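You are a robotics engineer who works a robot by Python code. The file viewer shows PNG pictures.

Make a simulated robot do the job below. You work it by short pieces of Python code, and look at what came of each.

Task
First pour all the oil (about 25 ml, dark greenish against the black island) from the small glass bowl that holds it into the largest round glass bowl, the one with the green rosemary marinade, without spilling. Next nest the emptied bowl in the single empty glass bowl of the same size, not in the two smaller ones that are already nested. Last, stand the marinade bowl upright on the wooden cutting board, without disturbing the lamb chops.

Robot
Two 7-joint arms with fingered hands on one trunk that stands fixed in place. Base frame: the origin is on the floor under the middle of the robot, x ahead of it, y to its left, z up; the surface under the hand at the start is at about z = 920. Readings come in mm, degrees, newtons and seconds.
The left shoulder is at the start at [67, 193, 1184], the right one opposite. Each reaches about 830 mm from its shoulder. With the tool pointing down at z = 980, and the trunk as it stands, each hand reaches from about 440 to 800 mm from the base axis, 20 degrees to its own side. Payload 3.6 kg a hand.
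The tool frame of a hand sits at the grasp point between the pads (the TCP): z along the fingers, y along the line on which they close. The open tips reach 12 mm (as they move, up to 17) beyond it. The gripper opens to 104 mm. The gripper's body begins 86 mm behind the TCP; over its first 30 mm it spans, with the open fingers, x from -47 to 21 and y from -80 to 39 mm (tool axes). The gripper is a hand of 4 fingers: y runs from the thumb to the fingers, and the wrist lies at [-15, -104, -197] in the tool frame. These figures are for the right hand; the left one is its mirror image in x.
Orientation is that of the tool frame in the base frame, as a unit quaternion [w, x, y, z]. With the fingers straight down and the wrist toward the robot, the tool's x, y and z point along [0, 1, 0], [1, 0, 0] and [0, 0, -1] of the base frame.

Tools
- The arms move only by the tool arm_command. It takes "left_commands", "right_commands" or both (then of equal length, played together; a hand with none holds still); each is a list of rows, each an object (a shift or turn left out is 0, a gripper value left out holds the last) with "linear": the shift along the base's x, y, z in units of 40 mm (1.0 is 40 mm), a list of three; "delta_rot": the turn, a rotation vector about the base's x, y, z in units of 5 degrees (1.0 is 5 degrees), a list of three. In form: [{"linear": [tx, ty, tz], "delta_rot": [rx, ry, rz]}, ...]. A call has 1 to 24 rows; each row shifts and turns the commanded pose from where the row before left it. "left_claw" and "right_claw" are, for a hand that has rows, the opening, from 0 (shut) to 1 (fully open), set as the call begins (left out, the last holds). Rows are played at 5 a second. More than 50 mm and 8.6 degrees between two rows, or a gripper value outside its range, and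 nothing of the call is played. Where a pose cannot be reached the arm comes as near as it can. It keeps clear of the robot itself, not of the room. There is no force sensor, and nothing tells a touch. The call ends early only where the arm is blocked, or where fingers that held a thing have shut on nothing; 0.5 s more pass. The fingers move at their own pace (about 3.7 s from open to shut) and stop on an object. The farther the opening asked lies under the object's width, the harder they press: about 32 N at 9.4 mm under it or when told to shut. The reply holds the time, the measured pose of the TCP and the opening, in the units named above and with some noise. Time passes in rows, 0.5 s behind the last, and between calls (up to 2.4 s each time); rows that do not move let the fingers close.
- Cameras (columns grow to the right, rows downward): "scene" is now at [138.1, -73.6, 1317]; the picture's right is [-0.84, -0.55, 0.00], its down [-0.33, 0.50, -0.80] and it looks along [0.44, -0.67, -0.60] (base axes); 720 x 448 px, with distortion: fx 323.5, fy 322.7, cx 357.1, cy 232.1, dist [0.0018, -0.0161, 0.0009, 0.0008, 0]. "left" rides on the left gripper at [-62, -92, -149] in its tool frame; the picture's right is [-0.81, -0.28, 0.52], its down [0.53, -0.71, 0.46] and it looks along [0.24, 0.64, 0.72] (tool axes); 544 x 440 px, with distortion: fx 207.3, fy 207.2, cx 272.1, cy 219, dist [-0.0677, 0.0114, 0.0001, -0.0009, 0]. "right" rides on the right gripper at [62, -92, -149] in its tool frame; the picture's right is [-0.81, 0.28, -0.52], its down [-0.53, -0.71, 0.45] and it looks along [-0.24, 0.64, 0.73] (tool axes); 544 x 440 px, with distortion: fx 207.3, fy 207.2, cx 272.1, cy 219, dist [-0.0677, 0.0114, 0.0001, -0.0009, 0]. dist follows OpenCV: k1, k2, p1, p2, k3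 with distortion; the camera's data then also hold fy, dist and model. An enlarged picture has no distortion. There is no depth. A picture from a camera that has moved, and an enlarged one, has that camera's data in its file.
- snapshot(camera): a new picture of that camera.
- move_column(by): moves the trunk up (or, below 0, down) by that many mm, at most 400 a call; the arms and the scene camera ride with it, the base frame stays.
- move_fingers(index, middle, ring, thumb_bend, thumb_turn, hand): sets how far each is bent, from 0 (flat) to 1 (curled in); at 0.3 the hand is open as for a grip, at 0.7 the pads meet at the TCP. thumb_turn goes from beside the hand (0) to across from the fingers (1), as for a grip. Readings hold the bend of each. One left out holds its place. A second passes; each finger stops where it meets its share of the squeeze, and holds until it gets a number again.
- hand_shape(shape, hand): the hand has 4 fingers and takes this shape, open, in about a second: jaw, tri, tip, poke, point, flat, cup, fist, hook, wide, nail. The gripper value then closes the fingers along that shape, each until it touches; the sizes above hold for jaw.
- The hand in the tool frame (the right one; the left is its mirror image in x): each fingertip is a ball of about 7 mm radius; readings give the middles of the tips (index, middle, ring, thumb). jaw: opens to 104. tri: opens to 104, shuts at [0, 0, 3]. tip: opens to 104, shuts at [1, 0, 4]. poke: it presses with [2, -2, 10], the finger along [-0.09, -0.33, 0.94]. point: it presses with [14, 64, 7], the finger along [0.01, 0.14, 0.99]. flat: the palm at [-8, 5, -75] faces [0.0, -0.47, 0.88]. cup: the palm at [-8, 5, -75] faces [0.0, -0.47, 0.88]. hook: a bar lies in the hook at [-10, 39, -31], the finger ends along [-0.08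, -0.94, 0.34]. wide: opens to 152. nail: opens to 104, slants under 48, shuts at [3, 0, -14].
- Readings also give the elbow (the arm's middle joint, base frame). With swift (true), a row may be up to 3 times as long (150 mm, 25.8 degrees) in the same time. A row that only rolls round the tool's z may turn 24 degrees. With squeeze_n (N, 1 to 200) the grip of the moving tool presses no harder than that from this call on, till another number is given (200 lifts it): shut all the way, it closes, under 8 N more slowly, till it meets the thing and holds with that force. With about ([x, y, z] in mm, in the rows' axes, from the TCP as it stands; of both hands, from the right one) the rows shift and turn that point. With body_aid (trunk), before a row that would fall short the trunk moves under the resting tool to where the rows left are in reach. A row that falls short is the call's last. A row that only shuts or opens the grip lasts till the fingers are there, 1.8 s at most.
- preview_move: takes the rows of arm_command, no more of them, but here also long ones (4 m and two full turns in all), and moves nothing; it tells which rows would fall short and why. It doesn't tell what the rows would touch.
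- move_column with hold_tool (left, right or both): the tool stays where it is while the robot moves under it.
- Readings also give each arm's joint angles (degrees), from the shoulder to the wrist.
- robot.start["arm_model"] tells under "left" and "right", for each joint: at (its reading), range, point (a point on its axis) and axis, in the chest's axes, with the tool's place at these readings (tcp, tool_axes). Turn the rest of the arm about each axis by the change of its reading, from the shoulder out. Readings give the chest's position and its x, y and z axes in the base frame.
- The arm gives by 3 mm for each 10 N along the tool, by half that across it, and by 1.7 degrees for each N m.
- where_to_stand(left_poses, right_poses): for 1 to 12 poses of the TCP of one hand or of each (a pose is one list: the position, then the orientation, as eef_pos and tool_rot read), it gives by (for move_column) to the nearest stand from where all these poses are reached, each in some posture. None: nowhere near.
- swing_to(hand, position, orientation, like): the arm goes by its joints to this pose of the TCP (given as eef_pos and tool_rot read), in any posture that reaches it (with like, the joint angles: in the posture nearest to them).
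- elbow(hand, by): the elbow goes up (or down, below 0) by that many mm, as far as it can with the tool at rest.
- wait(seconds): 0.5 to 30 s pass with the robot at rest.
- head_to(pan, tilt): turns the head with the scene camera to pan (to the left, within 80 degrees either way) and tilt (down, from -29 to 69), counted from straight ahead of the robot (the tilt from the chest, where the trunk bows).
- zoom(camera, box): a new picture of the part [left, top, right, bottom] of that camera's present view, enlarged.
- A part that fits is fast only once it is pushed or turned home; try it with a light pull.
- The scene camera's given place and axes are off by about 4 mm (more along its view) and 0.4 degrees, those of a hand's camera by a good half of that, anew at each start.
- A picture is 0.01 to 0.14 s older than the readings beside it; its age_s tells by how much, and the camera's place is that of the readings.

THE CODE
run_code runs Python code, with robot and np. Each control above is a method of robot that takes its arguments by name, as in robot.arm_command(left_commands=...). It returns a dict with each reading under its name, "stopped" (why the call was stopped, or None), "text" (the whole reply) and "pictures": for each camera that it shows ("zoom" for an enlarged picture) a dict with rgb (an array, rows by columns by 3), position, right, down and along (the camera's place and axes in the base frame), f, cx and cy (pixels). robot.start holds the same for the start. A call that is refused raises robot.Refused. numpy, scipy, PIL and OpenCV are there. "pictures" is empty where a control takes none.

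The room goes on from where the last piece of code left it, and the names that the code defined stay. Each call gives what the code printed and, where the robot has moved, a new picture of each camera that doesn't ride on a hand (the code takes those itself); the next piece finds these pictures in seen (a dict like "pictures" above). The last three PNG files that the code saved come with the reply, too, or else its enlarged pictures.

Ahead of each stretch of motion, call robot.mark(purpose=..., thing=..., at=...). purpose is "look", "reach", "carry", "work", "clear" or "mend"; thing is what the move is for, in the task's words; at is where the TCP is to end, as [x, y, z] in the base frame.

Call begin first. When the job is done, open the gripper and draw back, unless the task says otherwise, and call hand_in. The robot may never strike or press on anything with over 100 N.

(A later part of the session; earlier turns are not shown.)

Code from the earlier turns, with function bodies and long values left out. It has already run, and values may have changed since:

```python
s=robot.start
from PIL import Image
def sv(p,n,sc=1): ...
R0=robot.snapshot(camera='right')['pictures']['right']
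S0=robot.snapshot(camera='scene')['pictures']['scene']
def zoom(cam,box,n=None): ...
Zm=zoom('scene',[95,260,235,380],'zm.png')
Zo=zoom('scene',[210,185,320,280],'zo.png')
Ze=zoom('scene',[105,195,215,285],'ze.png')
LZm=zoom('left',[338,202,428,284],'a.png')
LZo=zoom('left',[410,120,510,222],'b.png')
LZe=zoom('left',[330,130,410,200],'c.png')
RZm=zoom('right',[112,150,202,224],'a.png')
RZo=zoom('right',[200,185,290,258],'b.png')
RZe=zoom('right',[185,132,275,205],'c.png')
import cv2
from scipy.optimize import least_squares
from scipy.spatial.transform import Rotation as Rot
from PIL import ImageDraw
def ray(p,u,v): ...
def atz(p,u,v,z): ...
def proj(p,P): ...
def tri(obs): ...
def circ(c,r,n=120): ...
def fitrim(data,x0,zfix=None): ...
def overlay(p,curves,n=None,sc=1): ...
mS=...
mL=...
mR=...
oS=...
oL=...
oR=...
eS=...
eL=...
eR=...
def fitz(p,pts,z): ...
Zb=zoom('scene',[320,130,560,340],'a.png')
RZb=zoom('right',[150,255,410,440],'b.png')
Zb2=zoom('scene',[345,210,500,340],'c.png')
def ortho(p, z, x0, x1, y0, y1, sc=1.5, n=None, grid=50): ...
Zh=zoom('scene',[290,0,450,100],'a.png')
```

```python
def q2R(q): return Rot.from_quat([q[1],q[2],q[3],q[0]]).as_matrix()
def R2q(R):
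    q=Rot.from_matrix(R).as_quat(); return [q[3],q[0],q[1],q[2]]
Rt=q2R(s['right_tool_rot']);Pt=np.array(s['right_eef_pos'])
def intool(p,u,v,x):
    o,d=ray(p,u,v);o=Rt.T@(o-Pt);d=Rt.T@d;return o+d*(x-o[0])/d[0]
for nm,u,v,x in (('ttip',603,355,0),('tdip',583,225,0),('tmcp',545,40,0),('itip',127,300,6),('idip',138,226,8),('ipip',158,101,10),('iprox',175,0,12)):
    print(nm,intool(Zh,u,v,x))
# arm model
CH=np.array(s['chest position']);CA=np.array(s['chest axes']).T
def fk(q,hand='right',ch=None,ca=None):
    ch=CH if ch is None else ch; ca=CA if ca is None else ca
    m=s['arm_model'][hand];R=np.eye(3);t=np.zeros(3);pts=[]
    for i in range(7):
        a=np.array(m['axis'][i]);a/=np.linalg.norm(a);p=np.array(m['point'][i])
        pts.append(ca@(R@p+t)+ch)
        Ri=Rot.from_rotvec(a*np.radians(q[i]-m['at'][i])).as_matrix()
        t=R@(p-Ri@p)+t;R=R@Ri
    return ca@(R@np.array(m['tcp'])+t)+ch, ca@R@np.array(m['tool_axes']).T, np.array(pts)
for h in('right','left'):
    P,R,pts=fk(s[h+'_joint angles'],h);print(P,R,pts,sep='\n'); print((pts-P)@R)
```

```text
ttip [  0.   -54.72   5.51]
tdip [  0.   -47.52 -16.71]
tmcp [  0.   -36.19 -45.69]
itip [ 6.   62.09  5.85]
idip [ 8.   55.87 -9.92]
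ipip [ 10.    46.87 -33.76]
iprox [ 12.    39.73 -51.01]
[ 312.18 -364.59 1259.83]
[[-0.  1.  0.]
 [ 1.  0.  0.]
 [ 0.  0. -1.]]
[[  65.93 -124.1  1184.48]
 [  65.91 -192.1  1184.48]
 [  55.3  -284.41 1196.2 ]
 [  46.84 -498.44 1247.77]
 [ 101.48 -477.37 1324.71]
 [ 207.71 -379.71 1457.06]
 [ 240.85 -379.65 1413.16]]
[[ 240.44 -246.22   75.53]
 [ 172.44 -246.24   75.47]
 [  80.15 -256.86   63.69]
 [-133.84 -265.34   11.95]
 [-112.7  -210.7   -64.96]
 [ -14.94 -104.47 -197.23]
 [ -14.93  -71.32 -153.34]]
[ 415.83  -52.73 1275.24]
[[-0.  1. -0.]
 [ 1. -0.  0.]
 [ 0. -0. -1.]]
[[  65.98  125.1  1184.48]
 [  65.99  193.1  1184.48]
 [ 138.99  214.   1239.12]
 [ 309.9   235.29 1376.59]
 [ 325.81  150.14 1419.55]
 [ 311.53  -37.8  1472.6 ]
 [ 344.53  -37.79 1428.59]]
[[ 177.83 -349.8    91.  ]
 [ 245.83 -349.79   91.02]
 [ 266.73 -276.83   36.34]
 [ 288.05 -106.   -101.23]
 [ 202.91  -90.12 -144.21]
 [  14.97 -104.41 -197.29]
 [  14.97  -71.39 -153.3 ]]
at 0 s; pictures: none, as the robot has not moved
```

```python
def crop(p,box,sc):
    q=dict(p);l,t,r,b=box
    im=Image.fromarray(np.asarray(p['rgb']).astype('uint8')).crop(box).resize((int((r-l)*sc),int((b-t)*sc)),Image.LANCZOS)
    q['rgb']=np.array(im);q['f']=p['f']*sc;q['cx']=(p['cx']-l+.5)*sc-.5;q['cy']=(p['cy']-t+.5)*sc-.5
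    if 'fy' in p:q['fy']=p['fy']*sc
    return q
co=fitz(Zo,oS,961);ce=fitz(Ze,eS,961);cm=fitz(Zm,mS,981);print(co,ce,cm)
A=crop(Zo,(250,175,530,410),4);B=crop(Ze,(195,110,505,345),4);C=crop(Zm,(135,45,575,420),2.5)
overlay(A,[circ([co[0],co[1],961-d],r,90) for d,r in ((0,45.3),(10,42.5),(20,40),(30,35),(40,24))],'a.png')
overlay(B,[circ([ce[0],ce[1],961-d],r,90) for d,r in ((0,45.),(10,42.5),(20,40),(30,35),(40,24))],'b.png')
overlay(C,[circ([cm[0],cm[1],981-d],r,90) for d,r in ((0,62.4),(15,59),(30,56),(45,49),(60,33))],'c.png')
```

```text
[ 513.8 -366.8   45.3    0.5] [ 702.8 -266.6   45.     0.5] [ 503.6 -165.9   62.3    0.4]
at 0 s; pictures: a.png, b.png, c.png
```

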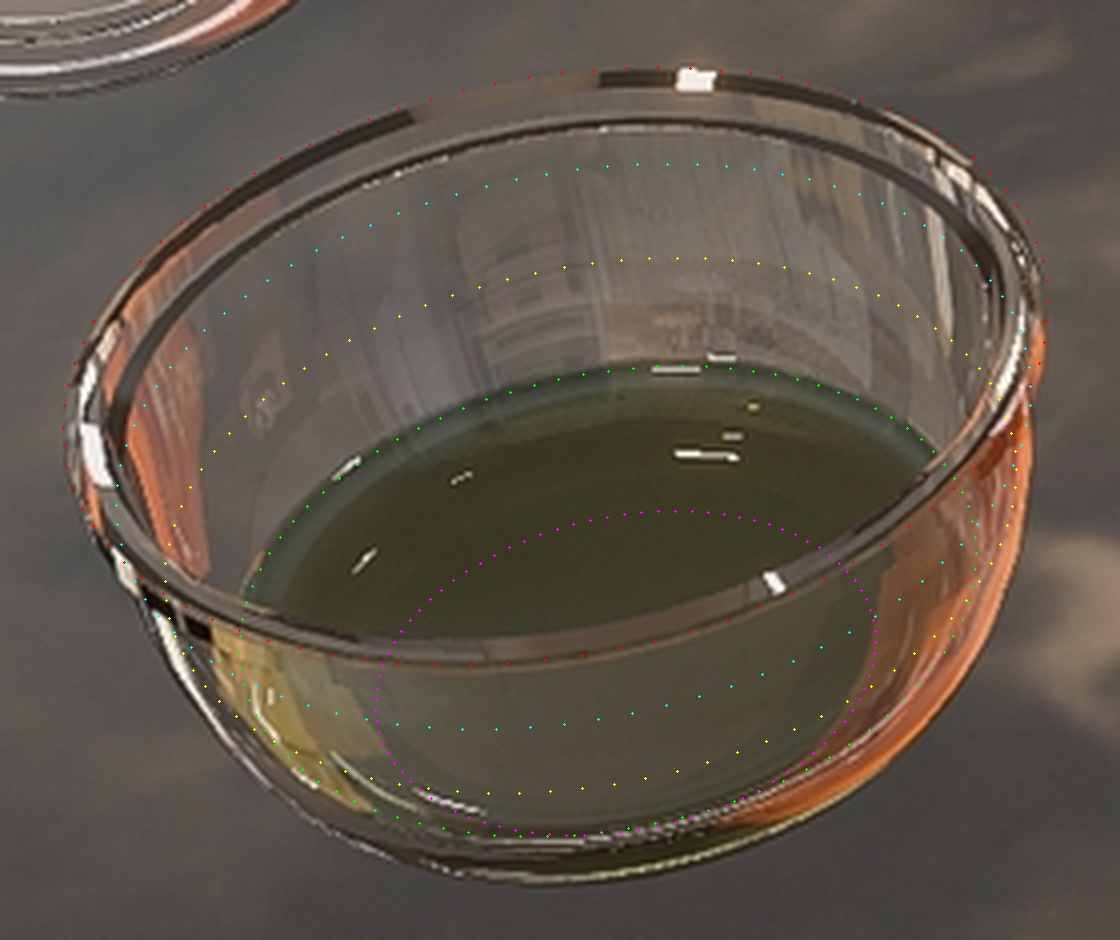

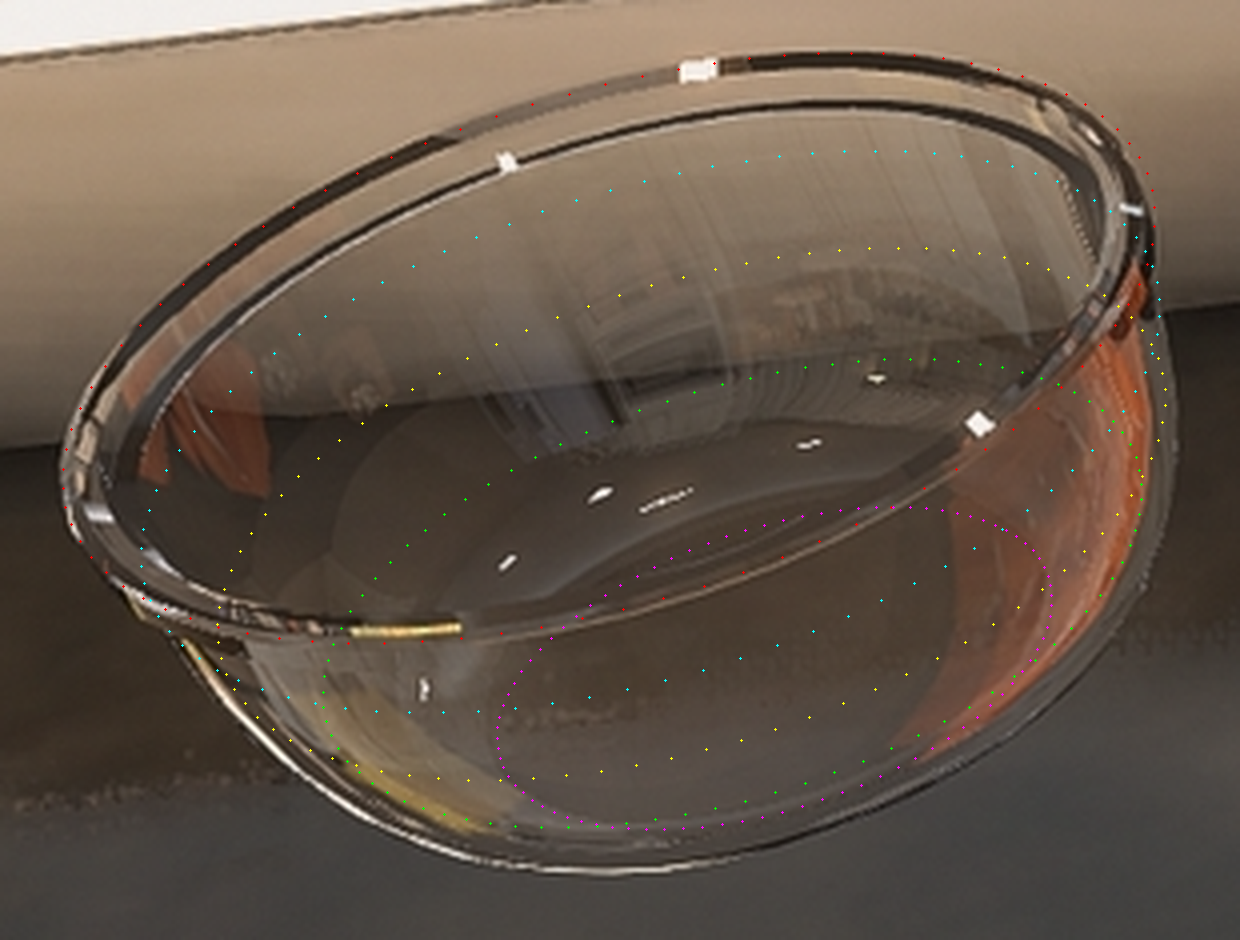

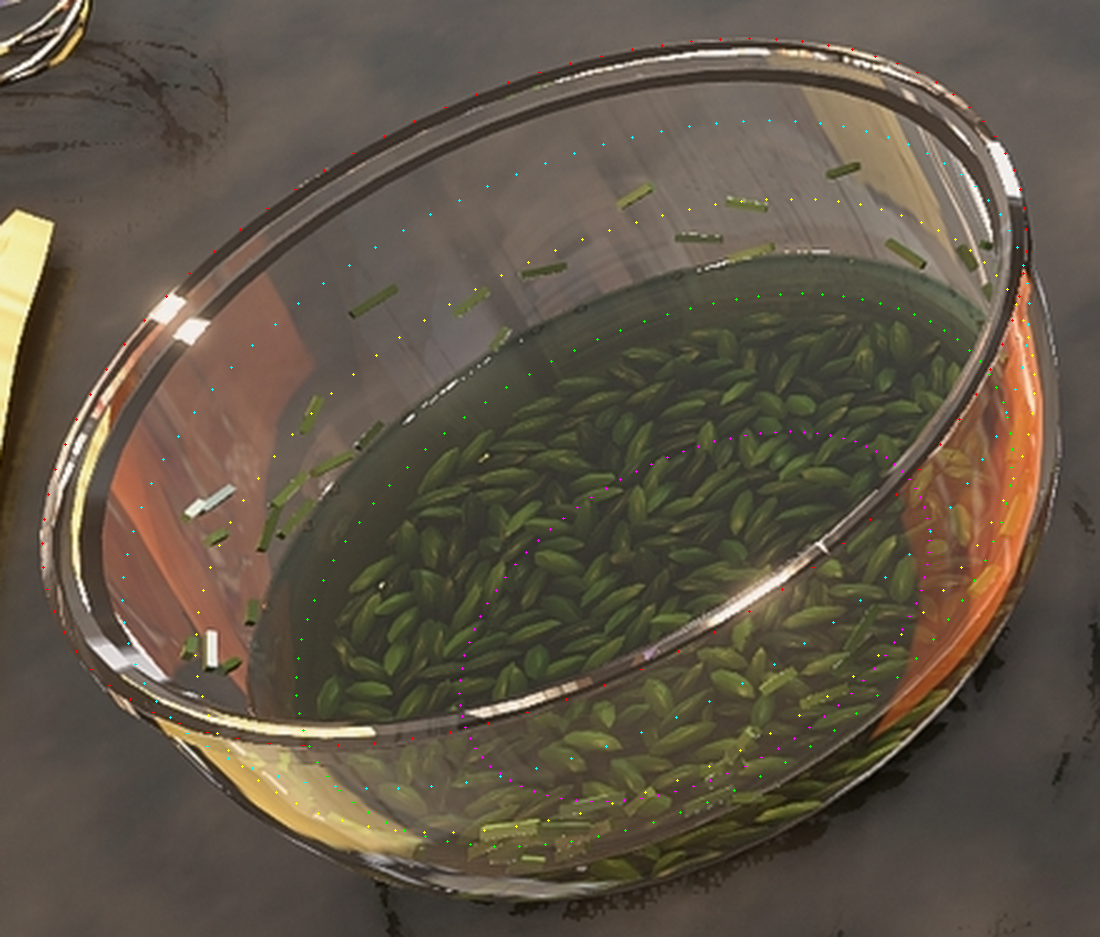

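```python
RD=np.array([[0,1,0],[1,0,0],[0,0,-1.]]).T
def Rz(a): return Rot.from_euler('z',a,degrees=True).as_matrix()
def Rax(ax,a): return Rot.from_rotvec(np.array(ax,float)/np.linalg.norm(ax)*np.radians(a)).as_matrix()
def down(psi): return Rz(psi)@RD
def rows_from(P0,R0_,poses):
    rows=[]
    for P,R in poses:
        rows.append({'linear':((np.array(P)-P0)/40).tolist(),'delta_rot':(np.degrees(Rot.from_matrix(R@R0_.T).as_rotvec())/5).tolist()})
        P0,R0_=np.array(P,float),R
    return rows
OIL=np.array([513.5,-365.5,963.]);MAR=np.array([503.5,-164.7,983.5]);EMP=np.array([706,-266,963.])
BT=np.array([-5,0,-1.])  # rim centre in the tool frame
def held(c,psi,bt=None):
    bt=BT if bt is None else bt
    R=down(psi);return np.array(c)-R@bt,R
def pour(lip,psi,th,phi=78,bt=None):
    bt=BT if bt is None else bt
    R=down(psi);d=np.array([-np.sin(np.radians(phi)),np.cos(np.radians(phi)),0]);D=R@d
    R=Rax(np.cross([0,0,1],D),th)@R
    return np.array(lip)-R@(bt+44*d),R
rng=np.array(s['arm_model']['right']['range'])
def ik(P,R,q0):
    def res(q):
        p,r,_=fk(q);return np.r_[p-P,200*Rot.from_matrix(r@R.T).as_rotvec(),0.05*(q-q0)]
    r=least_squares(res,np.clip(q0,rng[:,0]+1e-3,rng[:,1]-1e-3),bounds=(rng[:,0],rng[:,1]));return r.x,np.linalg.norm(r.fun[:6])
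def interp(a,b,n):
    rv=Rot.from_matrix(b[1]@a[1].T).as_rotvec()
    return [(a[0]+(b[0]-a[0])*t,Rot.from_rotvec(rv*t).as_matrix()@a[1]) for t in np.linspace(0,1,n+1)[1:]]
def simul(start,q,poses):
    q=np.array(q,float);a=start
    for b in poses:
        e=0
        for P,R in interp(a,b,6): q,e1=ik(P,R,q);e=max(e,e1)
        pts=fk(q)[2];print('  ',b[0].round(),q.round(),'err',round(e,1),'elb',pts[3].round(),'wr',pts[5].round());a=b
for pp in (-25,-45,-65):
    lip=MAR+[0,0,22]
    poses=[held(OIL+[0,0,70],-25),held(OIL,-25),held(OIL+[0,0,80],-25),pour(MAR+[0,0,60],pp,0),pour(lip,pp,55),pour(lip,pp,85),pour(lip+[0,0,18],pp,115),pour(lip+[0,0,50],pp,50),held(EMP+[0,0,80],-20),held(EMP+[0,0,20],-20)]
    print(pp);simul((Pt,Rt),s['right_joint angles'],poses)
    print(robot.preview_move(right_commands=rows_from(Pt,Rt,poses))['text'])
```

```text
-25
   [ 516. -361. 1032.] [  -2.  121.   20.  114. -107.   55. -104.] err 0.1 elb [ 169. -456. 1319.] wr [ 415. -330. 1229.]
   [ 516. -361.  962.] [ -13.  120.   20.  114. -120.   50.  -93.] err 0.0 elb [ 192. -457. 1295.] wr [ 415. -330. 1159.]
   [ 516. -361. 1042.] [  -1.  120.   21.  113. -106.   56. -105.] err 0.0 elb [ 167. -456. 1320.] wr [ 415. -330. 1239.]
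   [ 516. -117. 1042.] [ -30.  147.   61.  116. -106.   79.  -73.] err 0.1 elb [ 304. -341. 1324.] wr [ 415.  -87. 1240.]
   [ 511. -137. 1045.] [ -44.  108.   64.  128. -127.   32.  -59.] err 0.0 elb [ 184. -481. 1212.] wr [ 373. -267. 1164.]
   [ 506. -160. 1054.] [ -66.   99.   75.  122. -164.    0.  -19.] err 14.3 elb [ 140. -496. 1173.] wr [ 366. -332. 1096.]
   [ 500. -184. 1068.] [ -66.  106.   54.  114. -101.  -48.  -72.] err 0.8 elb [ 175. -485. 1162.] wr [ 357. -338.  991.]
   [ 512. -134. 1092.] [   5.  147.    7.  127.  -19.  -10. -137.] err 0.5 elb [ 190. -359. 1419.] wr [ 376. -253. 1224.]
   [ 708. -261. 1042.] [ -46.  147.   66.   63. -100.   60. -125.] err 8.4 elb [ 333. -340. 1256.] wr [ 604. -240. 1239.]
   [ 708. -261.  982.] [ -51.  147.   64.   64. -104.   55. -120.] err 0.0 elb [ 338. -341. 1230.] wr [ 604. -240. 1179.]
right hand would fall short: row 6, 7, 8 (row 6: joint 1, 5 at its end (1 is at the shoulder); short by 4.0 mm and 6.0 degrees; another posture of the arm reaches the last pose; with body_aid the robot looks for a place from which the rows are in reach)
right fingertips at the last pose, as now bent (base frame): [[764.0, -275.0, 979.0], [759.0, -291.0, 978.0], [754.0, -307.0, 982.0], [652.0, -241.0, 980.0]]
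-45
   [ 516. -361. 1032.] [  -2.  121.   20.  114. -107.   55. -104.] err 0.1 elb [ 169. -456. 1319.] wr [ 415. -330. 1229.]
   [ 516. -361.  962.] [ -13.  120.   20.  114. -120.   50.  -93.] err 0.0 elb [ 192. -457. 1295.] wr [ 415. -330. 1159.]
   [ 516. -361. 1042.] [  -1.  120.   21.  113. -106.   56. -105.] err 0.0 elb [ 167. -456. 1320.] wr [ 415. -330. 1239.]
   [ 531. -124. 1042.] [ -54.  147.   89.  108. -115.  108.  -66.] err 4.8 elb [ 340. -338. 1228.] wr [ 444.  -68. 1240.]
   [ 520. -141. 1045.] [ -66.  112.   88.  136. -145.   61.  -34.] err 0.0 elb [ 209. -471. 1177.] wr [ 346. -216. 1164.]
   [ 507. -161. 1054.] [ -66.   99.   80.  136. -164.   33.  -10.] err 38.2 elb [ 141. -496. 1176.] wr [ 328. -280. 1129.]
   [ 494. -182. 1068.] [  14.   34.   -1.  127. -164.    5.  -47.] err 96.3 elb [  39. -365.  925.] wr [ 306. -277.  991.]
   [ 522. -138. 1092.] [  75.   48.  -31.  134. -138.   93.  -64.] err 0.0 elb [ 247. -413. 1056.] wr [ 354. -204. 1224.]
   [ 708. -261. 1042.] [ 106.   30.  -54.   63. -139.   84. -139.] err 0.0 elb [ 345. -329. 1146.] wr [ 604. -240. 1239.]
   [ 708. -261.  982.] [  99.   31.  -55.   64. -141.   78. -136.] err 0.0 elb [ 338. -333. 1116.] wr [ 604. -240. 1179.]
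right hand would fall short: row 4, 6, 7, 8 (row 4: the arm would meet the other arm; short by 16.0 mm and 1.0 degrees; another posture of the arm reaches the last pose; with body_aid the robot looks for a place from which the rows are in reach)
right fingertips at the last pose, as now bent (base frame): [[764.0, -275.0, 979.0], [759.0, -291.0, 978.0], [753.0, -307.0, 982.0], [652.0, -241.0, 980.0]]
-65
   [ 516. -361. 1032.] [  -2.  121.   20.  114. -107.   55. -104.] err 0.1 elb [ 169. -456. 1319.] wr [ 415. -330. 1229.]
   [ 516. -361.  962.] [ -13.  120.   20.  114. -120.   50.  -93.] err 0.0 elb [ 192. -457. 1295.] wr [ 415. -330. 1159.]
   [ 516. -361. 1042.] [  -1.  120.   21.  113. -106.   56. -105.] err 0.0 elb [ 167. -456. 1320.] wr [ 415. -330. 1239.]
   [ 543. -136. 1042.] [ -55.  147.   90.  102. -112.  112.  -53.] err 23.7 elb [ 341. -338. 1224.] wr [ 468.  -78. 1242.]
   [ 527. -148. 1045.] [ -66.  123.   88.  137. -150.   88.  -14.] err 2.8 elb [ 260. -438. 1174.] wr [ 338. -159. 1164.]
   [ 508. -162. 1054.] [ -24.  147.   29.  144. -164.   86.   52.] err 44.4 elb [ 291. -350. 1335.] wr [ 297. -153. 1123.]
   [ 488. -177. 1068.] [ -34.  147.   40.  144. -164.  107.   70.] err 106.6 elb [ 315. -346. 1296.] wr [ 287. -126. 1111.]
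   [ 530. -146. 1092.] [ -12.  140.   41.  134. -127.   66.    3.] err 83.0 elb [ 241. -379. 1365.] wr [ 349. -150. 1225.]
   [ 708. -261. 1042.] [ -46.  147.   66.   63. -100.   60. -125.] err 0.3 elb [ 333. -340. 1256.] wr [ 604. -240. 1239.]
   [ 708. -261.  982.] [ -51.  147.   64.   64. -104.   55. -120.] err 0.0 elb [ 338. -341. 1230.] wr [ 604. -240. 1179.]
right hand would fall short: row 4, 5, 6, 7, 8 (row 4: the arm would meet the other arm; short by 41.0 mm and 7.0 degrees; another posture of the arm reaches the last pose; with body_aid the robot looks for a place from which the rows are in reach)
right fingertips at the last pose, as now bent (base frame): [[764.0, -275.0, 979.0], [759.0, -291.0, 978.0], [753.0, -307.0, 982.0], [652.0, -241.0, 980.0]]
at 0 s; pictures: scene
```

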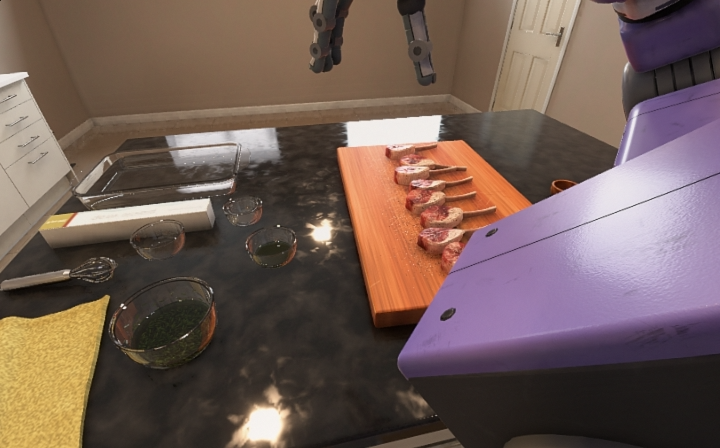

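```python
M=s['arm_model']['right'];AX=np.array(M['axis']);AX/=np.linalg.norm(AX,axis=1)[:,None];PT=np.array(M['point']);AT=np.array(M['at'])
def rod(a,t):
    K=np.array([[0,-a[2],a[1]],[a[2],0,-a[0]],[-a[1],a[0],0]]);return np.eye(3)+np.sin(t)*K+(1-np.cos(t))*K@K
def sp1(a,p,q):
    p=p-a*(a@p);q=q-a*(a@q);return np.arctan2(a@np.cross(p,q),p@q)
def dec(R,a,b,c):
    v=R@c;ab=a@b;al=(ab*(b@c)-a@v)/(ab*ab-1);be=(ab*(a@v)-b@c)/(ab*ab-1);n=np.cross(a,b)
    g=np.sqrt(max(0,(1-al*al-be*be-2*al*be*ab)/(n@n)));out=[]
    for sg in(1,-1):
        z=al*a+be*b+sg*g*n;t2=sp1(b,c,z);t1=sp1(a,z,v);R3=rod(b,t2).T@rod(a,t1).T@R
        out.append(np.degrees([t1,t2,sp1(c,b,R3@b)]))
    return out
wrap=lambda x:(x+180)%360-180
WT=np.array([-14.94,-104.47,-197.23]);TA=np.array(M['tool_axes']).T
from scipy.optimize import brentq
def aik(P,R,sw,ch=None,ca=None):
    # sw: 0 = elbow straight down, 90 = out to the right
    ch=CH if ch is None else ch; ca=CA if ca is None else ca
    W=ca.T@(P+R@WT-ch);S=PT[1];L=np.linalg.norm(W-S)
    w=lambda t:PT[3]+rod(AX[3],np.radians(t-AT[3]))@(PT[5]-PT[3])-S
    try:t4=brentq(lambda t:np.linalg.norm(w(t))-L,8,170)
    except: return []
    def fr(u,e):
        u=u/np.linalg.norm(u);e=e-u*(u@e);e/=np.linalg.norm(e);return np.c_[u,e,np.cross(u,e)]
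    u=(W-S)/L;F=fr(u,ca.T@[0,0,-1.]);e=rod(u,-np.radians(sw))@F[:,1]
    Rs=fr(u,e)@fr(w(t4),PT[3]-S).T
    Rw=(Rs@rod(AX[3],np.radians(t4-AT[3]))).T@ca.T@R@TA.T
    el=ca@(S+Rs@(PT[3]-S))+ch;out=[]
    for a in dec(Rs,*AX[:3]):
        for b in dec(Rw,*AX[4:]):
            out.append((wrap(np.r_[a+AT[:3],t4,b+AT[4:]]),el))
    return out
def show(P,R,sws=(20,40,60,80,100)):
    for sw in sws:
        o=[x for x in aik(P,R,sw) if abs(x[0][1])<=90 and x[0][5]<=0]
        for q,el in o: print('   sw',sw,q.round(),'| flipped',wrap(np.array([q[4]+180,-q[5],q[6]+180])).round(),'el',el.round())
print('start');show(Pt,Rt)
for nm,ps in (('grasp0',held(OIL,0)),('grasp-25',held(OIL,-25)),('nest0',held(EMP+[0,0,20],0)),('nest30',held(EMP+[0,0,20],30))):
    print(nm);show(*ps)
for pp in (20,0,-20,-45):
  for th in (0,55,85,115):
    print('pour',pp,th);show(*pour(MAR+[0,0,30],pp,th),sws=(40,60,80))
```

```text
start
   sw 20 [ 104.   69.   -1.  118.   94. -133.   37.] | flipped [ -86.  133. -143.] el [ 183. -483. 1188.]
   sw 40 [ 125.   85.  -33.  118.  102. -116.   34.] | flipped [ -78.  116. -146.] el [ 106. -501. 1215.]
   sw 60 [-108.   77. -171.  118.  110.  -99.   29.] | flipped [ -70.   99. -151.] el [  34. -495. 1257.]
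   sw 80 [-106.   61.  176.  118.  119.  -83.   22.] | flipped [ -61.   83. -158.] el [ -25. -465. 1309.]
   sw 100 [-110.   44.  168.  118.  131.  -68.   12.] | flipped [ -49.   68. -168.] el [ -63. -415. 1363.]
grasp0
   sw 20 [  52.   30.   14.  111.   33. -103.   -1.] | flipped [-147.  103.  179.] el [ 204. -355.  955.]
   sw 40 [ 49.  46.   3. 111.  45. -92.  12.] | flipped [-135.   92. -168.] el [ 174. -417.  995.]
   sw 60 [ 51.  62. -10. 111.  55. -79.  23.] | flipped [-125.   79. -157.] el [ 154. -464. 1056.]
   sw 80 [ 69.  76. -40. 111.  62. -64.  33.] | flipped [-118.   64. -147.] el [ 145. -491. 1131.]
   sw 100 [ 146.   78. -128.  111.   68.  -49.   41.] | flipped [-112.   49. -139.] el [ 150. -493. 1210.]
grasp-25
   sw 20 [  53.   27.    8.  114.   14. -108.   20.] | flipped [-166.  108. -160.] el [ 215. -338.  950.]
   sw 40 [  52.   43.   -3.  114.   28. -101.   37.] | flipped [-152.  101. -143.] el [ 191. -404.  991.]
   sw 60 [ 57.  59. -19. 114.  40. -92.  51.] | flipped [-140.   92. -129.] el [ 176. -455. 1053.]
   sw 80 [ 80.  72. -52. 114.  49. -80.  64.] | flipped [-131.   80. -116.] el [ 170. -483. 1130.]
   sw 100 [ 138.   74. -119.  114.   55.  -66.   75.] | flipped [-125.   66. -105.] el [ 175. -485. 1211.]
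nest0
   sw 20 [ 87.  18. -13.  63.  21. -83.   3.] | flipped [-159.   83. -177.] el [ 339. -280. 1058.]
   sw 40 [ 91.  27. -32.  63.  36. -78.  13.] | flipped [-144.   78. -167.] el [ 333. -320. 1081.]
   sw 60 [ 98.  34. -53.  63.  51. -70.  21.] | flipped [-129.   70. -159.] el [ 329. -349. 1116.]
   sw 80 [110.  39. -77.  63.  65. -61.  27.] | flipped [-115.   61. -153.] el [ 327. -364. 1159.]
   sw 100 [ 123.   39. -103.   63.   80.  -51.   31.] | flipped [-100.   51. -149.] el [ 327. -364. 1205.]
nest30
   sw 20 [ 93.  20. -13.  49.  42. -82. -32.] | flipped [-138.   82.  148.] el [ 347. -294. 1091.]
   sw 40 [ 96.  28. -33.  49.  59. -75. -26.] | flipped [-121.   75.  154.] el [ 340. -323. 1107.]
   sw 60 [102.  33. -54.  49.  76. -67. -23.] | flipped [-104.   67.  157.] el [ 335. -344. 1133.]
   sw 80 [111.  37. -78.  49.  94. -59. -22.] | flipped [-86.  59. 158.] el [ 333. -355. 1165.]
   sw 100 [ 121.   37. -102.   49.  113.  -51.  -24.] | flipped [-67.  51. 156.] el [ 333. -355. 1199.]
pour 20 0
   sw 40 [  70.   31.  -26.  127.   45. -107.   30.] | flipped [-135.  107. -150.] el [ 273. -343. 1005.]
   sw 60 [ 83.  45. -44. 127.  55. -93.  42.] | flipped [-125.   93. -138.] el [ 272. -400. 1072.]
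   sw 80 [106.  55. -72. 127.  62. -77.  52.] | flipped [-118.   77. -128.] el [ 267. -431. 1155.]
pour 20 55
   sw 40 [ 67.  41. -15.  98.  96. -87.  32.] | flipped [ -84.   87. -148.] el [ 245. -390. 1020.]
   sw 60 [ 76.  54. -35.  98. 109. -72.  29.] | flipped [ -71.   72. -151.] el [ 232. -434. 1075.]
   sw 80 [ 98.  63. -67.  98. 125. -58.  21.] | flipped [ -55.   58. -159.] el [ 226. -458. 1142.]
pour 20 85
   sw 40 [ 64.  39. -14.  80. 119. -85.  29.] | flipped [ -61.   85. -151.] el [ 238. -383. 1005.]
   sw 60 [ 71.  50. -35.  80. 135. -75.  21.] | flipped [ -45.   75. -159.] el [ 232. -421. 1049.]
   sw 80 [ 87.  58. -63.  80. 154. -67.   9.] | flipped [ -26.   67. -171.] el [ 234. -444. 1104.]
pour 20 115
   sw 40 [ 60.  34. -15.  65. 139. -86.  29.] | flipped [ -41.   86. -151.] el [ 234. -361.  981.]
   sw 60 [ 66.  43. -36.  65. 157. -80.  19.] | flipped [ -23.   80. -161.] el [ 234. -395. 1015.]
   sw 80 [ 77.  50. -61.  65. 176. -78.   8.] | flipped [  -4.   78. -172.] el [ 243. -416. 1056.]
pour 0 0
   sw 40 [  74.   26.  -32.  125.   31. -116.   46.] | flipped [-149.  116. -134.] el [ 293. -314. 1007.]
   sw 60 [  87.   39.  -50.  125.   44. -105.   61.] | flipped [-136.  105. -119.] el [ 299. -370. 1073.]
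   sw 80 [108.  47. -74. 125.  54. -91.  73.] | flipped [-126.   91. -107.] el [ 298. -401. 1155.]
pour 0 55
   sw 40 [ 58.  42.  -8. 113.  81. -79.  53.] | flipped [ -99.   79. -127.] el [ 212. -398.  999.]
   sw 60 [ 65.  57. -26. 113.  91. -62.  54.] | flipped [ -89.   62. -126.] el [ 198. -448. 1061.]
   sw 80 [ 90.  69. -60. 113. 103. -44.  52.] | flipped [ -77.   44. -128.] el [ 192. -475. 1137.]
pour 0 85
   sw 40 [ 47.  41.  -2. 101. 107. -66.  43.] | flipped [ -73.   66. -137.] el [ 176. -396.  974.]
   sw 60 [ 51.  56. -18. 101. 123. -52.  35.] | flipped [ -57.   52. -145.] el [ 167. -444. 1028.]
   sw 80 [ 68.  68. -47. 101. 146. -40.  20.] | flipped [ -34.   40. -160.] el [ 170. -474. 1096.]
pour 0 115
   sw 40 [ 41.  36.  -3.  89. 135. -62.  31.] | flipped [ -45.   62. -149.] el [ 156. -374.  946.]
   sw 60 [ 45.  49. -20.  89. 156. -53.  17.] | flipped [ -24.   53. -163.] el [ 157. -421.  991.]
   sw 80 [  57.   61.  -45.   89. -179.  -51.   -1.] | flipped [  1.  51. 179.] el [ 170. -454. 1047.]
pour -20 0
   sw 40 [  77.   20.  -37.  119.   19. -125.   59.] | flipped [-161.  125. -121.] el [ 312. -284. 1013.]
   sw 60 [  91.   32.  -54.  119.   37. -116.   77.] | flipped [-143.  116. -103.] el [ 322. -338. 1078.]
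   sw 80 [ 109.   39.  -76.  119.   51. -104.   90.] | flipped [-129.  104.  -90.] el [ 325. -367. 1157.]
pour -20 55
   sw 40 [ 53.  41.  -7. 125.  60. -77.  77.] | flipped [-120.   77. -103.] el [ 196. -395.  984.]
   sw 60 [ 60.  58. -23. 125.  65. -61.  86.] | flipped [-115.   61.  -94.] el [ 184. -450. 1051.]
   sw 80 [ 85.  71. -56. 125.  67. -44.  95.] | flipped [-113.   44.  -85.] el [ 179. -480. 1134.]
pour -20 85
   sw 40 [ 34.  40.   5. 119.  83. -51.  66.] | flipped [ -97.   51. -114.] el [ 124. -393.  951.]
   sw 60 [ 34.  56.  -6. 119.  92. -33.  67.] | flipped [ -88.   33. -113.] el [ 116. -449. 1013.]
   sw 80 [ 45.  72. -27. 119. 108. -16.  59.] | flipped [ -72.   16. -121.] el [ 124. -485. 1089.]
pour -20 115
   sw 40 [ 25.  34.   4. 108. 126. -37.  34.] | flipped [ -54.   37. -146.] el [  89. -367.  925.]
   sw 60 [ 26.  49.  -9. 108. 158. -26.   9.] | flipped [ -22.   26. -171.] el [  93. -425.  977.]
   sw 80 [  36.   64.  -29.  108. -156.  -27.  -29.] | flipped [ 24.  27. 151.] el [ 114. -466. 1040.]
pour -45 0
   sw 40 [  82.   15.  -40.  107.    9. -134.   74.] | flipped [-171.  134. -106.] el [ 330. -253. 1027.]
   sw 60 [  94.   25.  -57.  107.   33. -128.   95.] | flipped [-147.  128.  -85.] el [ 343. -302. 1087.]
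   sw 80 [ 110.   31.  -78.  107.   52. -116.  109.] | flipped [-128.  116.  -71.] el [ 347. -328. 1159.]
pour -45 55
   sw 40 [ 54.  37. -15. 136.  31. -89. 105.] | flipped [-149.   89.  -75.] el [ 208. -375.  974.]
   sw 60 [ 65.  54. -32. 136.  36. -79. 121.] | flipped [-144.   79.  -59.] el [ 206. -435. 1044.]
   sw 80 [ 91.  66. -64. 136.  37. -68. 137.] | flipped [-143.   68.  -43.] el [ 207. -467. 1131.]
pour -45 85
   sw 40 [ 26.  37.   1. 137.  32. -48. 110.] | flipped [-148.   48.  -70.] el [  93. -380.  935.]
   sw 60 [ 28.  55. -10. 137.  19. -40. 135.] | flipped [-161.   40.  -45.] el [  99. -444. 1001.]
   sw 80 [ 42.  72. -31. 137.   1. -36. 166.] | flipped [-179.   36.  -14.] el [ 119. -484. 1083.]
pour -45 115
   sw 40 [ 14.  31.  -0. 126.  44.  -5. 103.] | flipped [-136.    5.  -77.] el [  35. -353.  918.]
   sw 60 [  16.   48.  -12.  126.  -74.  -15. -131.] | flipped [106.  15.  49.] el [  55. -421.  970.]
   sw 80 [  28.   64.  -33.  126.  -76.  -33. -120.] | flipped [104.  33.  60.] el [  94. -466. 1035.]
at 0 s; pictures: none, as the robot has not moved
```

```python
def best(P,R,flip=True,zmin=1075,**k):
    b=None
    for sw in range(30,125,5):
        for q,el in aik(P,R,sw,**k):
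            if abs(q[1])>90 or (q[5]>0)!=flip or el[2]<zmin: continue
            m=np.minimum(q-rng[:,0],rng[:,1]-q).min()
            if b is None or m>b[0]: b=(round(m),sw,q.round(),el.round())
    return b
for phi in (55,65,75,90,110):
    for pp in (-30,-15,0,15,30):
        print(phi,pp,best(*pour(MAR+[0,0,40],pp,110,phi)))
r=robot.preview_move(right_commands=rows_from(Pt,Rt,[held(OIL,-10)]))
print({k:v for k,v in r.items() if k!='pictures'})
```

```text
55 -30 (29, 80, array([  57.,   67.,  -40.,   98.,  -21.,   43., -143.]), array([ 156., -472., 1076.]))
55 -15 (27, 80, array([  76.,   60.,  -56.,   81.,  -19.,   64., -145.]), array([ 209., -451., 1083.]))
55 0 (27, 75, array([  86.,   49.,  -60.,   61.,  -23.,   87., -145.]), array([ 266., -409., 1080.]))
55 15 (6, 95, array([ 103.,   34.,  -91.,   34.,   -8.,  109., -157.]), array([ 332., -343., 1118.]))
55 30 None
65 -30 (24, 110, array([ 118.,   76., -122.,  109.,   49.,   34.,  148.]), array([ 165., -489., 1172.]))
65 -15 (9, 85, array([  66.,   67.,  -53.,   94.,   -7.,   46., -163.]), array([ 170., -471., 1086.]))
65 0 (15, 80, array([  77.,   58.,  -58.,   77.,  -14.,   68., -157.]), array([ 221., -442., 1076.]))
65 15 (17, 75, array([  86.,   45.,  -61.,   56.,  -19.,   91., -155.]), array([ 278., -396., 1076.]))
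65 30 (-3, 85, array([ 100.,   26.,  -80.,   20.,  -13.,  118., -163.]), array([ 347., -305., 1103.]))
75 -30 (26, 110, array([ 112.,   78., -119.,  118.,   81.,   37.,  105.]), array([ 156., -491., 1162.]))
75 -15 (31, 110, array([ 111.,   74., -115.,  104.,   48.,   42.,  141.]), array([ 178., -484., 1160.]))
75 0 (16, 120, array([ 122.,   62., -131.,   89.,   40.,   61.,  155.]), array([ 231., -459., 1182.]))
75 15 (4, 120, array([ 116.,   53., -125.,   71.,   30.,   77.,  168.]), array([ 272., -427., 1166.]))
75 30 (5, 80, array([  90.,   42.,  -69.,   49.,  -10.,   95., -167.]), array([ 294., -380., 1079.]))
90 -30 (19, 110, array([ 102.,   73., -117.,  125.,  106.,   59.,   62.]), array([ 175., -483., 1143.]))
90 -15 (29, 90, array([ 45.,  71., -46., 115.,  67.,  31.,  97.]), array([ 123., -481., 1076.]))
90 0 (42, 100, array([ 78.,  72., -80., 102.,  46.,  43., 127.]), array([ 166., -480., 1112.]))
90 15 (30, 110, array([ 103.,   64., -108.,   88.,   39.,   61.,  142.]), array([ 219., -462., 1138.]))
90 30 (21, 120, array([ 112.,   52., -122.,   70.,   38.,   80.,  151.]), array([ 274., -424., 1150.]))
110 -30 (19, 100, array([  85.,   61., -104.,  125.,  109.,   88.,   25.]), array([ 211., -452., 1086.]))
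110 -15 (24, 100, array([ 75.,  68., -90., 120.,  97.,  68.,  43.]), array([ 172., -471., 1089.]))
110 0 (32, 100, array([ 70.,  70., -81., 112.,  79.,  56.,  68.]), array([ 161., -476., 1091.]))
110 15 (43, 95, array([ 65.,  67., -69., 101.,  54.,  51.,  99.]), array([ 164., -469., 1076.]))
110 30 (52, 100, array([ 82.,  63., -85.,  88.,  42.,  63., 119.]), array([ 205., -457., 1091.]))
{'stopped': None, 'text': 'every row is in reach\nright fingertips at the last pose, as now bent (base frame): [[572.0, -364.0, 959.0], [570.0, -381.0, 958.0], [568.0, -398.0, 962.0], [456.0, -350.0, 960.0]]', 'every row is in reach': '', 'right fingertips at the last pose, as now bent (base frame)': [[572.0, -364.0, 959.0], [570.0, -381.0, 958.0], [568.0, -398.0, 962.0], [456.0, -350.0, 960.0]]}
at 0 s; pictures: scene
```

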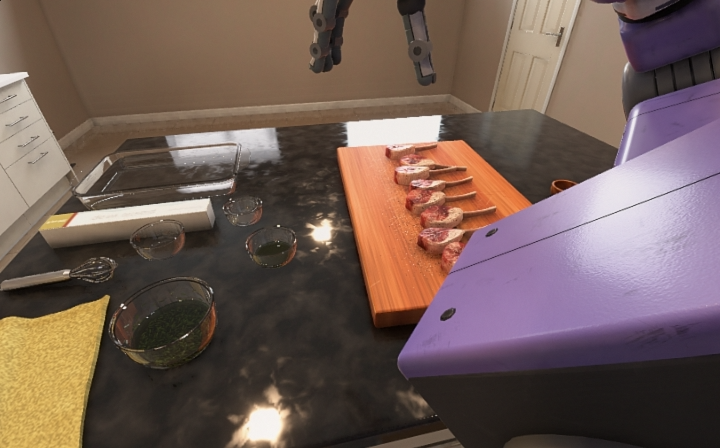

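```python
# capacity versus tilt
dd=np.arange(0.25,39,0.5);ri=np.interp(dd,[0,12,22,31,36,39],[41,39.8,38.3,35,30,20])
g=np.arange(-41,41,0.5);X,Y=np.meshgrid(g,g)
for th in (30,40,45,50,55,60,65,70,75,80,85):
    t=np.radians(th);V=sum((((X**2+Y**2)<r*r)&((41-X)*np.sin(t)-d*np.cos(t)<0)).sum() for d,r in zip(dd,ri))*.125/1000
    print(th,round(V,1),end=' | ')
print()
prof=[(0,45.3),(3,45.3),(10,43.3),(20,42),(30,39),(37,34),(43,25)]
def bowlpts(bt): return np.vstack([circ([bt[0],bt[1],bt[2]+d],r,60) for d,r in prof])
def clear(P,R,bt=None):
    bt=BT if bt is None else bt
    B=bowlpts(bt)@R.T+P;rim=circ(MAR,60,200)
    from scipy.spatial.distance import cdist
    H=np.array([[-28,47,4,8],[-30,45,-12,9],[-32,42,-34,11],[-37,30,-70,14],[-37,20,-95,16],[-37,-10,-116,16],[-15,-71,-153,42],[-15,-104,-197,50],[-11,52,7,8]])
    Hp=H[:,:3]@R.T+P
    return 'bowl-rim %.0f lowest %.0f hand-rim %.0f hand low %.0f'%(cdist(B,rim).min(),B[:,2].min(),(cdist(Hp,rim).min(1)-H[:,3]).min(),(Hp[:,2]-H[:,3]).min())
PH=60;PP=-10
lipz=lambda th:np.interp(th,[0,30,45,60,80,95,112],[60,42,31,24,22,26,34])
for th in (30,45,60,80,95,112):
    ps=pour(MAR+[0,0,lipz(th)],PP,th,PH);print(th,ps[0],clear(*ps));show(*ps,sws=(70,85,100))
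poses=[held(OIL+[0,0,70],-15),held(OIL,-15),held(OIL+[0,20,80],-15)]+[pour(MAR+[0,0,lipz(th)],PP,th,PH) for th in (30,45,60,80,95,112)]+[pour(MAR+[20,-10,70],PP,60,PH),held(EMP+[0,0,80],-15),held(EMP+[0,0,20],-15)]
print(robot.preview_move(right_commands=rows_from(Pt,Rt,poses))['text'])
```

```text
30 61.2 | 40 35.5 | 45 26.5 | 50 19.3 | 55 13.6 | 60 9.1 | 65 5.6 | 70 3.0 | 75 1.2 | 80 0.2 | 85 0.0 | 
30 [ 491.36 -124.04 1048.8 ] bowl-rim 21 lowest 998 hand-rim 36 hand low 1013
   sw 70 [ 97.  55. -55. 118.  76. -82.  76.] | flipped [-104.   82. -104.] el [ 259. -433. 1133.]
   sw 85 [118.  59. -81. 118.  82. -69.  79.] | flipped [ -98.   69. -101.] el [ 249. -446. 1194.]
   sw 100 [ 142.   58. -110.  118.   88.  -55.   80.] | flipped [ -92.   55. -100.] el [ 240. -443. 1256.]
45 [ 493.92 -131.07 1047.97] bowl-rim 20 lowest 995 hand-rim 30 hand low 1003
   sw 70 [ 91.  60. -51. 112.  88. -71.  70.] | flipped [ -92.   71. -110.] el [ 233. -450. 1122.]
   sw 85 [114.  65. -81. 112.  96. -58.  69.] | flipped [ -84.   58. -111.] el [ 226. -461. 1181.]
   sw 100 [ 141.   63. -114.  112.  106.  -45.   66.] | flipped [ -74.   45. -114.] el [ 222. -458. 1242.]
60 [ 497.29 -140.32 1048.86] bowl-rim 23 lowest 997 hand-rim 27 hand low 998
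   sw 70 [ 83.  62. -46. 105. 103. -64.  61.] | flipped [ -77.   64. -119.] el [ 215. -457. 1107.]
   sw 85 [106.  67. -77. 105. 114. -52.  56.] | flipped [ -66.   52. -124.] el [ 212. -469. 1164.]
   sw 100 [ 135.   66. -114.  105.  128.  -41.   48.] | flipped [ -52.   41. -132.] el [ 213. -466. 1221.]
80 [ 502.64 -155.03 1052.92] bowl-rim 34 lowest 1004 hand-rim 22 hand low 997
   sw 70 [ 73.  61. -42.  95. 124. -61.  48.] | flipped [ -56.   61. -132.] el [ 203. -456. 1085.]
   sw 85 [ 94.  67. -70.  95. 139. -52.  39.] | flipped [ -41.   52. -141.] el [ 205. -469. 1136.]
   sw 100 [ 121.   67. -107.   95.  157.  -46.   26.] | flipped [ -23.   46. -154.] el [ 212. -469. 1188.]
95 [ 506.95 -166.87 1057.73] bowl-rim 45 lowest 1008 hand-rim 9 hand low 991
   sw 70 [ 68.  59. -40.  88. 139. -62.  40.] | flipped [ -41.   62. -140.] el [ 201. -449. 1066.]
   sw 85 [ 85.  65. -66.  88. 155. -57.  30.] | flipped [ -25.   57. -150.] el [ 206. -463. 1113.]
   sw 100 [109.  66. -99.  88. 173. -53.  17.] | flipped [  -7.   53. -163.] el [ 216. -466. 1160.]
112 [ 511.72 -179.99 1062.69] bowl-rim 53 lowest 1016 hand-rim -3 hand low 972
   sw 70 [ 64.  55. -40.  81. 155. -66.  35.] | flipped [ -25.   66. -145.] el [ 201. -438. 1045.]
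   sw 85 [ 78.  61. -63.  81. 171. -63.  24.] | flipped [  -9.   63. -156.] el [ 209. -453. 1086.]
   sw 100 [  98.   63.  -92.   81. -173.  -63.   13.] | flipped [   7.   63. -167.] el [ 223. -457. 1128.]
right hand would fall short: row 9 (row 9: joint 1, 7 at its end (1 is at the shoulder); short by 4.0 mm and 5.0 degrees; another posture of the arm reaches the last pose; with body_aid the robot looks for a place from which the rows are in reach)
right fingertips at the last pose, as now bent (base frame): [[765.0, -270.0, 979.0], [762.0, -287.0, 978.0], [757.0, -303.0, 982.0], [650.0, -245.0, 980.0]]
at 0 s; pictures: scene
```

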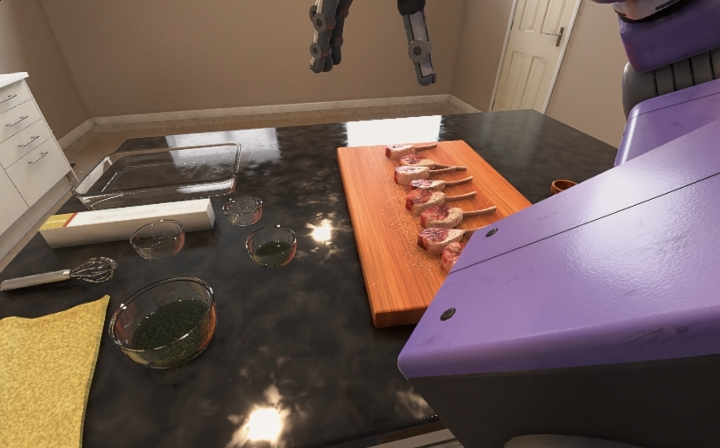

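```python
lipz=lambda th:np.interp(th,[0,30,45,60,80,95,112],[60,40,28,21,21,32,50])
def tail(PP,PH,pg=-15): return [held(OIL,pg),held(OIL+[0,20,80],pg)]+[pour(MAR+[0,0,lipz(th)],PP,th,PH) for th in (30,45,60,80,95,104,112)]+[pour(MAR+[20,-10,70],PP,60,PH),held(EMP+[0,0,80],-15),held(EMP+[0,0,20],-15)]
def bez(pts,t):
    pts=[np.array(p,float) for p in pts]
    while len(pts)>1: pts=[a+(b-a)*t for a,b in zip(pts,pts[1:])]
    return pts[0]
G=held(OIL+[0,0,60],-15)
for cz in (1260,1200,1140):
    ap=[(bez([Pt,[G[0][0],G[0][1],cz],G[0]],t),down(-15*t)) for t in np.linspace(0,1,11)[1:]]
    for pp in (-10,-20):
        print(cz,pp,robot.preview_move(right_commands=rows_from(Pt,Rt,ap+tail(pp,60)))['text'].split('\n')[0])
simul((Pt,Rt),s['right_joint angles'],[(bez([Pt,[G[0][0],G[0][1],1260],G[0]],t),down(-15*t)) for t in np.linspace(0,1,6)[1:]]+tail(-10,60))
```

```text
1260 -10 every row is in reach
1260 -20 right hand would fall short: row 19 (row 19: joint 1, 7 at its end (1 is at the shoulder); short by 6.0 mm and 7.0 degrees; another posture of the arm reaches the last pose; with body_aid the robot looks for a place from which the rows are in reach)
1200 -10 every row is in reach
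1200 -20 right hand would fall short: row 19 (row 19: joint 1, 7 at its end (1 is at the shoulder); short by 6.0 mm and 7.0 degrees; another posture of the arm reaches the last pose; with body_aid the robot looks for a place from which the rows are in reach)
1140 -10 every row is in reach
1140 -20 right hand would fall short: row 19 (row 19: joint 1, 7 at its end (1 is at the shoulder); short by 6.0 mm and 7.0 degrees; another posture of the arm reaches the last pose; with body_aid the robot looks for a place from which the rows are in reach)
   [ 386. -364. 1251.] [  47.  111.   19.  112.  -73.   84. -150.] err 0.0 elb [  51. -480. 1308.] wr [ 281. -373. 1448.]
   [ 442. -362. 1222.] [  32.  117.   20.  108.  -75.   72. -147.] err 0.0 elb [  79. -467. 1335.] wr [ 337. -366. 1419.]
   [ 483. -361. 1174.] [  22.  119.   20.  108.  -81.   63. -141.] err 0.0 elb [ 107. -460. 1342.] wr [ 377. -360. 1372.]
   [ 507. -361. 1108.] [  12.  120.   17.  110.  -90.   54. -131.] err 0.0 elb [ 133. -458. 1336.] wr [ 401. -354. 1305.]
   [ 515. -361. 1022.] [   1.  120.   15.  113. -106.   46. -115.] err 0.0 elb [ 161. -460. 1317.] wr [ 410. -348. 1219.]
   [ 515. -361.  962.] [  -9.  119.   16.  113. -118.   42. -105.] err 0.0 elb [ 181. -462. 1295.] wr [ 410. -348. 1159.]
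   [ 515. -341. 1042.] [   2.  122.   18.  115. -103.   49. -113.] err 0.0 elb [ 164. -452. 1329.] wr [ 410. -328. 1239.]
   [ 491. -124. 1047.] [ -13.  133.   37.  118.  -80.   35. -102.] err 0.0 elb [ 230. -408. 1342.] wr [ 421. -218. 1237.]
   [ 494. -131. 1045.] [ -23.  123.   44.  112.  -64.   35. -120.] err 0.0 elb [ 222. -443. 1289.] wr [ 440. -270. 1212.]
   [ 497. -140. 1046.] [ -36.  116.   54.  105.  -45.   38. -138.] err 0.0 elb [ 215. -462. 1242.] wr [ 457. -316. 1179.]
   [ 503. -155. 1052.] [ -53.  113.   66.   95.  -19.   45. -157.] err 0.0 elb [ 214. -468. 1199.] wr [ 475. -365. 1125.]
   [ 507. -167. 1064.] [ -63.  114.   72.   88.   -3.   53. -165.] err 0.0 elb [ 219. -465. 1176.] wr [ 483. -388. 1086.]
   [ 510. -174. 1072.] [ -66.  115.   71.   85.    8.   58. -169.] err 0.0 elb [ 224. -462. 1167.] wr [ 486. -396. 1063.]
   [ 512. -180. 1079.] [ -66.  117.   67.   82.   17.   63. -172.] err 2.2 elb [ 231. -458. 1165.] wr [ 488. -400. 1044.]
   [ 517. -150. 1095.] [ -26.  121.   47.   99.  -33.   42. -143.] err 0.0 elb [ 220. -449. 1278.] wr [ 477. -326. 1227.]
   [ 707. -261. 1042.] [ -43.  147.   60.   63.  -94.   55. -131.] err 0.2 elb [ 329. -341. 1266.] wr [ 602. -249. 1239.]
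   [ 707. -261.  982.] [ -48.  147.   58.   64.  -98.   49. -126.] err 0.0 elb [ 336. -341. 1241.] wr [ 603. -249. 1179.]
at 0 s; pictures: scene
```

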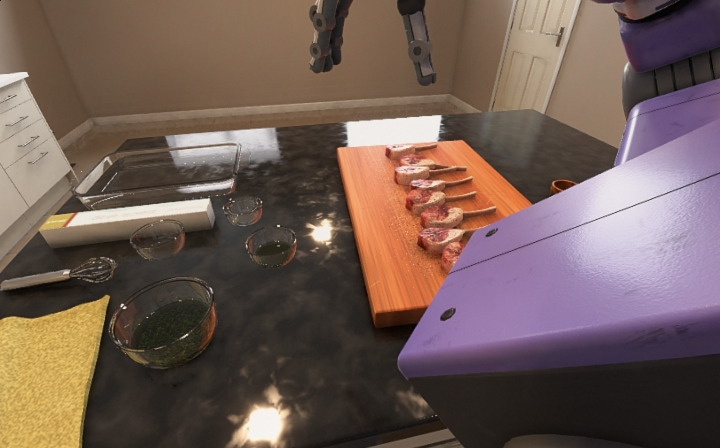

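```python
G=held(OIL+[0,0,80],-15)
show(*G,sws=(70,80,85,90,95))
qg=[q for q,el in aik(*G,85) if q[1]<90 and q[5]>0][0];print(qg)
q0=np.array(s['right_joint angles'])
for t in np.linspace(0,1,7):
    P,R,pts=fk(q0+(qg-q0)*t);print(P.round(),R[:,2].round(2),pts[3].round())
simul(G,qg,tail(-10,60))
```

```text
sw 70 [ 82.  71. -37. 113.  59. -86.  46.] | flipped [-121.   86. -134.] el [ 175. -482. 1136.]
   sw 80 [104.  76. -65. 113.  64. -79.  50.] | flipped [-116.   79. -130.] el [ 166. -489. 1175.]
   sw 85 [121.  77. -85. 113.  66. -75.  52.] | flipped [-114.   75. -128.] el [ 162. -490. 1194.]
   sw 90 [ 139.   77. -105.  113.   68.  -71.   54.] | flipped [-112.   71. -126.] el [ 159. -490. 1215.]
   sw 95 [ 155.   75. -123.  113.   70.  -67.   56.] | flipped [-110.   67. -124.] el [ 157. -488. 1235.]
[ 121.15   77.38  -84.67  112.65 -114.22   74.93 -127.63]
[ 312. -365. 1260.] [ 0.  0. -1.] [  47. -498. 1248.]
[ 352. -378. 1227.] [ 0.    0.08 -1.  ] [  60. -503. 1227.]
[ 391. -384. 1189.] [-0.    0.13 -0.99] [  77. -504. 1210.]
[ 428. -383. 1150.] [-0.    0.15 -0.99] [  98. -504. 1197.]
[ 462. -376. 1112.] [-0.01  0.13 -0.99] [ 120. -501. 1191.]
[ 491. -367. 1075.] [-0.01  0.08 -1.  ] [ 142. -496. 1190.]
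[ 515. -361. 1042.] [-0. -0. -1.] [ 162. -490. 1194.]
   [ 515. -361.  962.] [ 113.   78.  -90.  113. -123.   65. -121.] err 0.0 elb [ 159. -491. 1178.] wr [ 410. -348. 1159.]
   [ 515. -341. 1042.] [ 121.   75.  -85.  115. -115.   77. -124.] err 0.0 elb [ 172. -487. 1195.] wr [ 410. -328. 1239.]
   [ 491. -124. 1047.] [ 118.   59.  -81.  118.  -98.   69. -101.] err 0.0 elb [ 249. -446. 1192.] wr [ 421. -218. 1237.]
   [ 494. -131. 1045.] [ 111.   64.  -78.  112.  -85.   59. -111.] err 0.0 elb [ 226. -461. 1175.] wr [ 440. -270. 1212.]
   [ 497. -140. 1046.] [ 104.   67.  -75.  105.  -67.   52. -123.] err 0.0 elb [ 212. -468. 1159.] wr [ 457. -316. 1178.]
   [ 503. -155. 1052.] [  92.   67.  -69.   95.  -42.   53. -141.] err 0.0 elb [ 205. -468. 1133.] wr [ 475. -365. 1125.]
   [ 507. -167. 1064.] [  85.   65.  -64.   88.  -26.   57. -149.] err 0.0 elb [ 205. -463. 1112.] wr [ 483. -388. 1086.]
   [ 510. -174. 1072.] [  81.   63.  -62.   85.  -18.   60. -151.] err 0.0 elb [ 206. -459. 1100.] wr [ 486. -396. 1063.]
   [ 512. -180. 1079.] [  78.   62.  -60.   82.  -11.   62. -153.] err 0.0 elb [ 207. -455. 1088.] wr [ 487. -399. 1041.]
   [ 517. -150. 1095.] [ 109.   64.  -72.   99.  -65.   60. -123.] err 0.0 elb [ 227. -461. 1171.] wr [ 477. -326. 1227.]
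   [ 707. -261. 1042.] [ 123.   36.  -91.   63. -112.   68. -134.] err 0.0 elb [ 334. -352. 1214.] wr [ 602. -249. 1239.]
   [ 707. -261.  982.] [ 118.   37.  -93.   64. -116.   62. -130.] err 0.0 elb [ 334. -355. 1187.] wr [ 603. -249. 1179.]
at 0 s; pictures: none, as the robot has not moved
```

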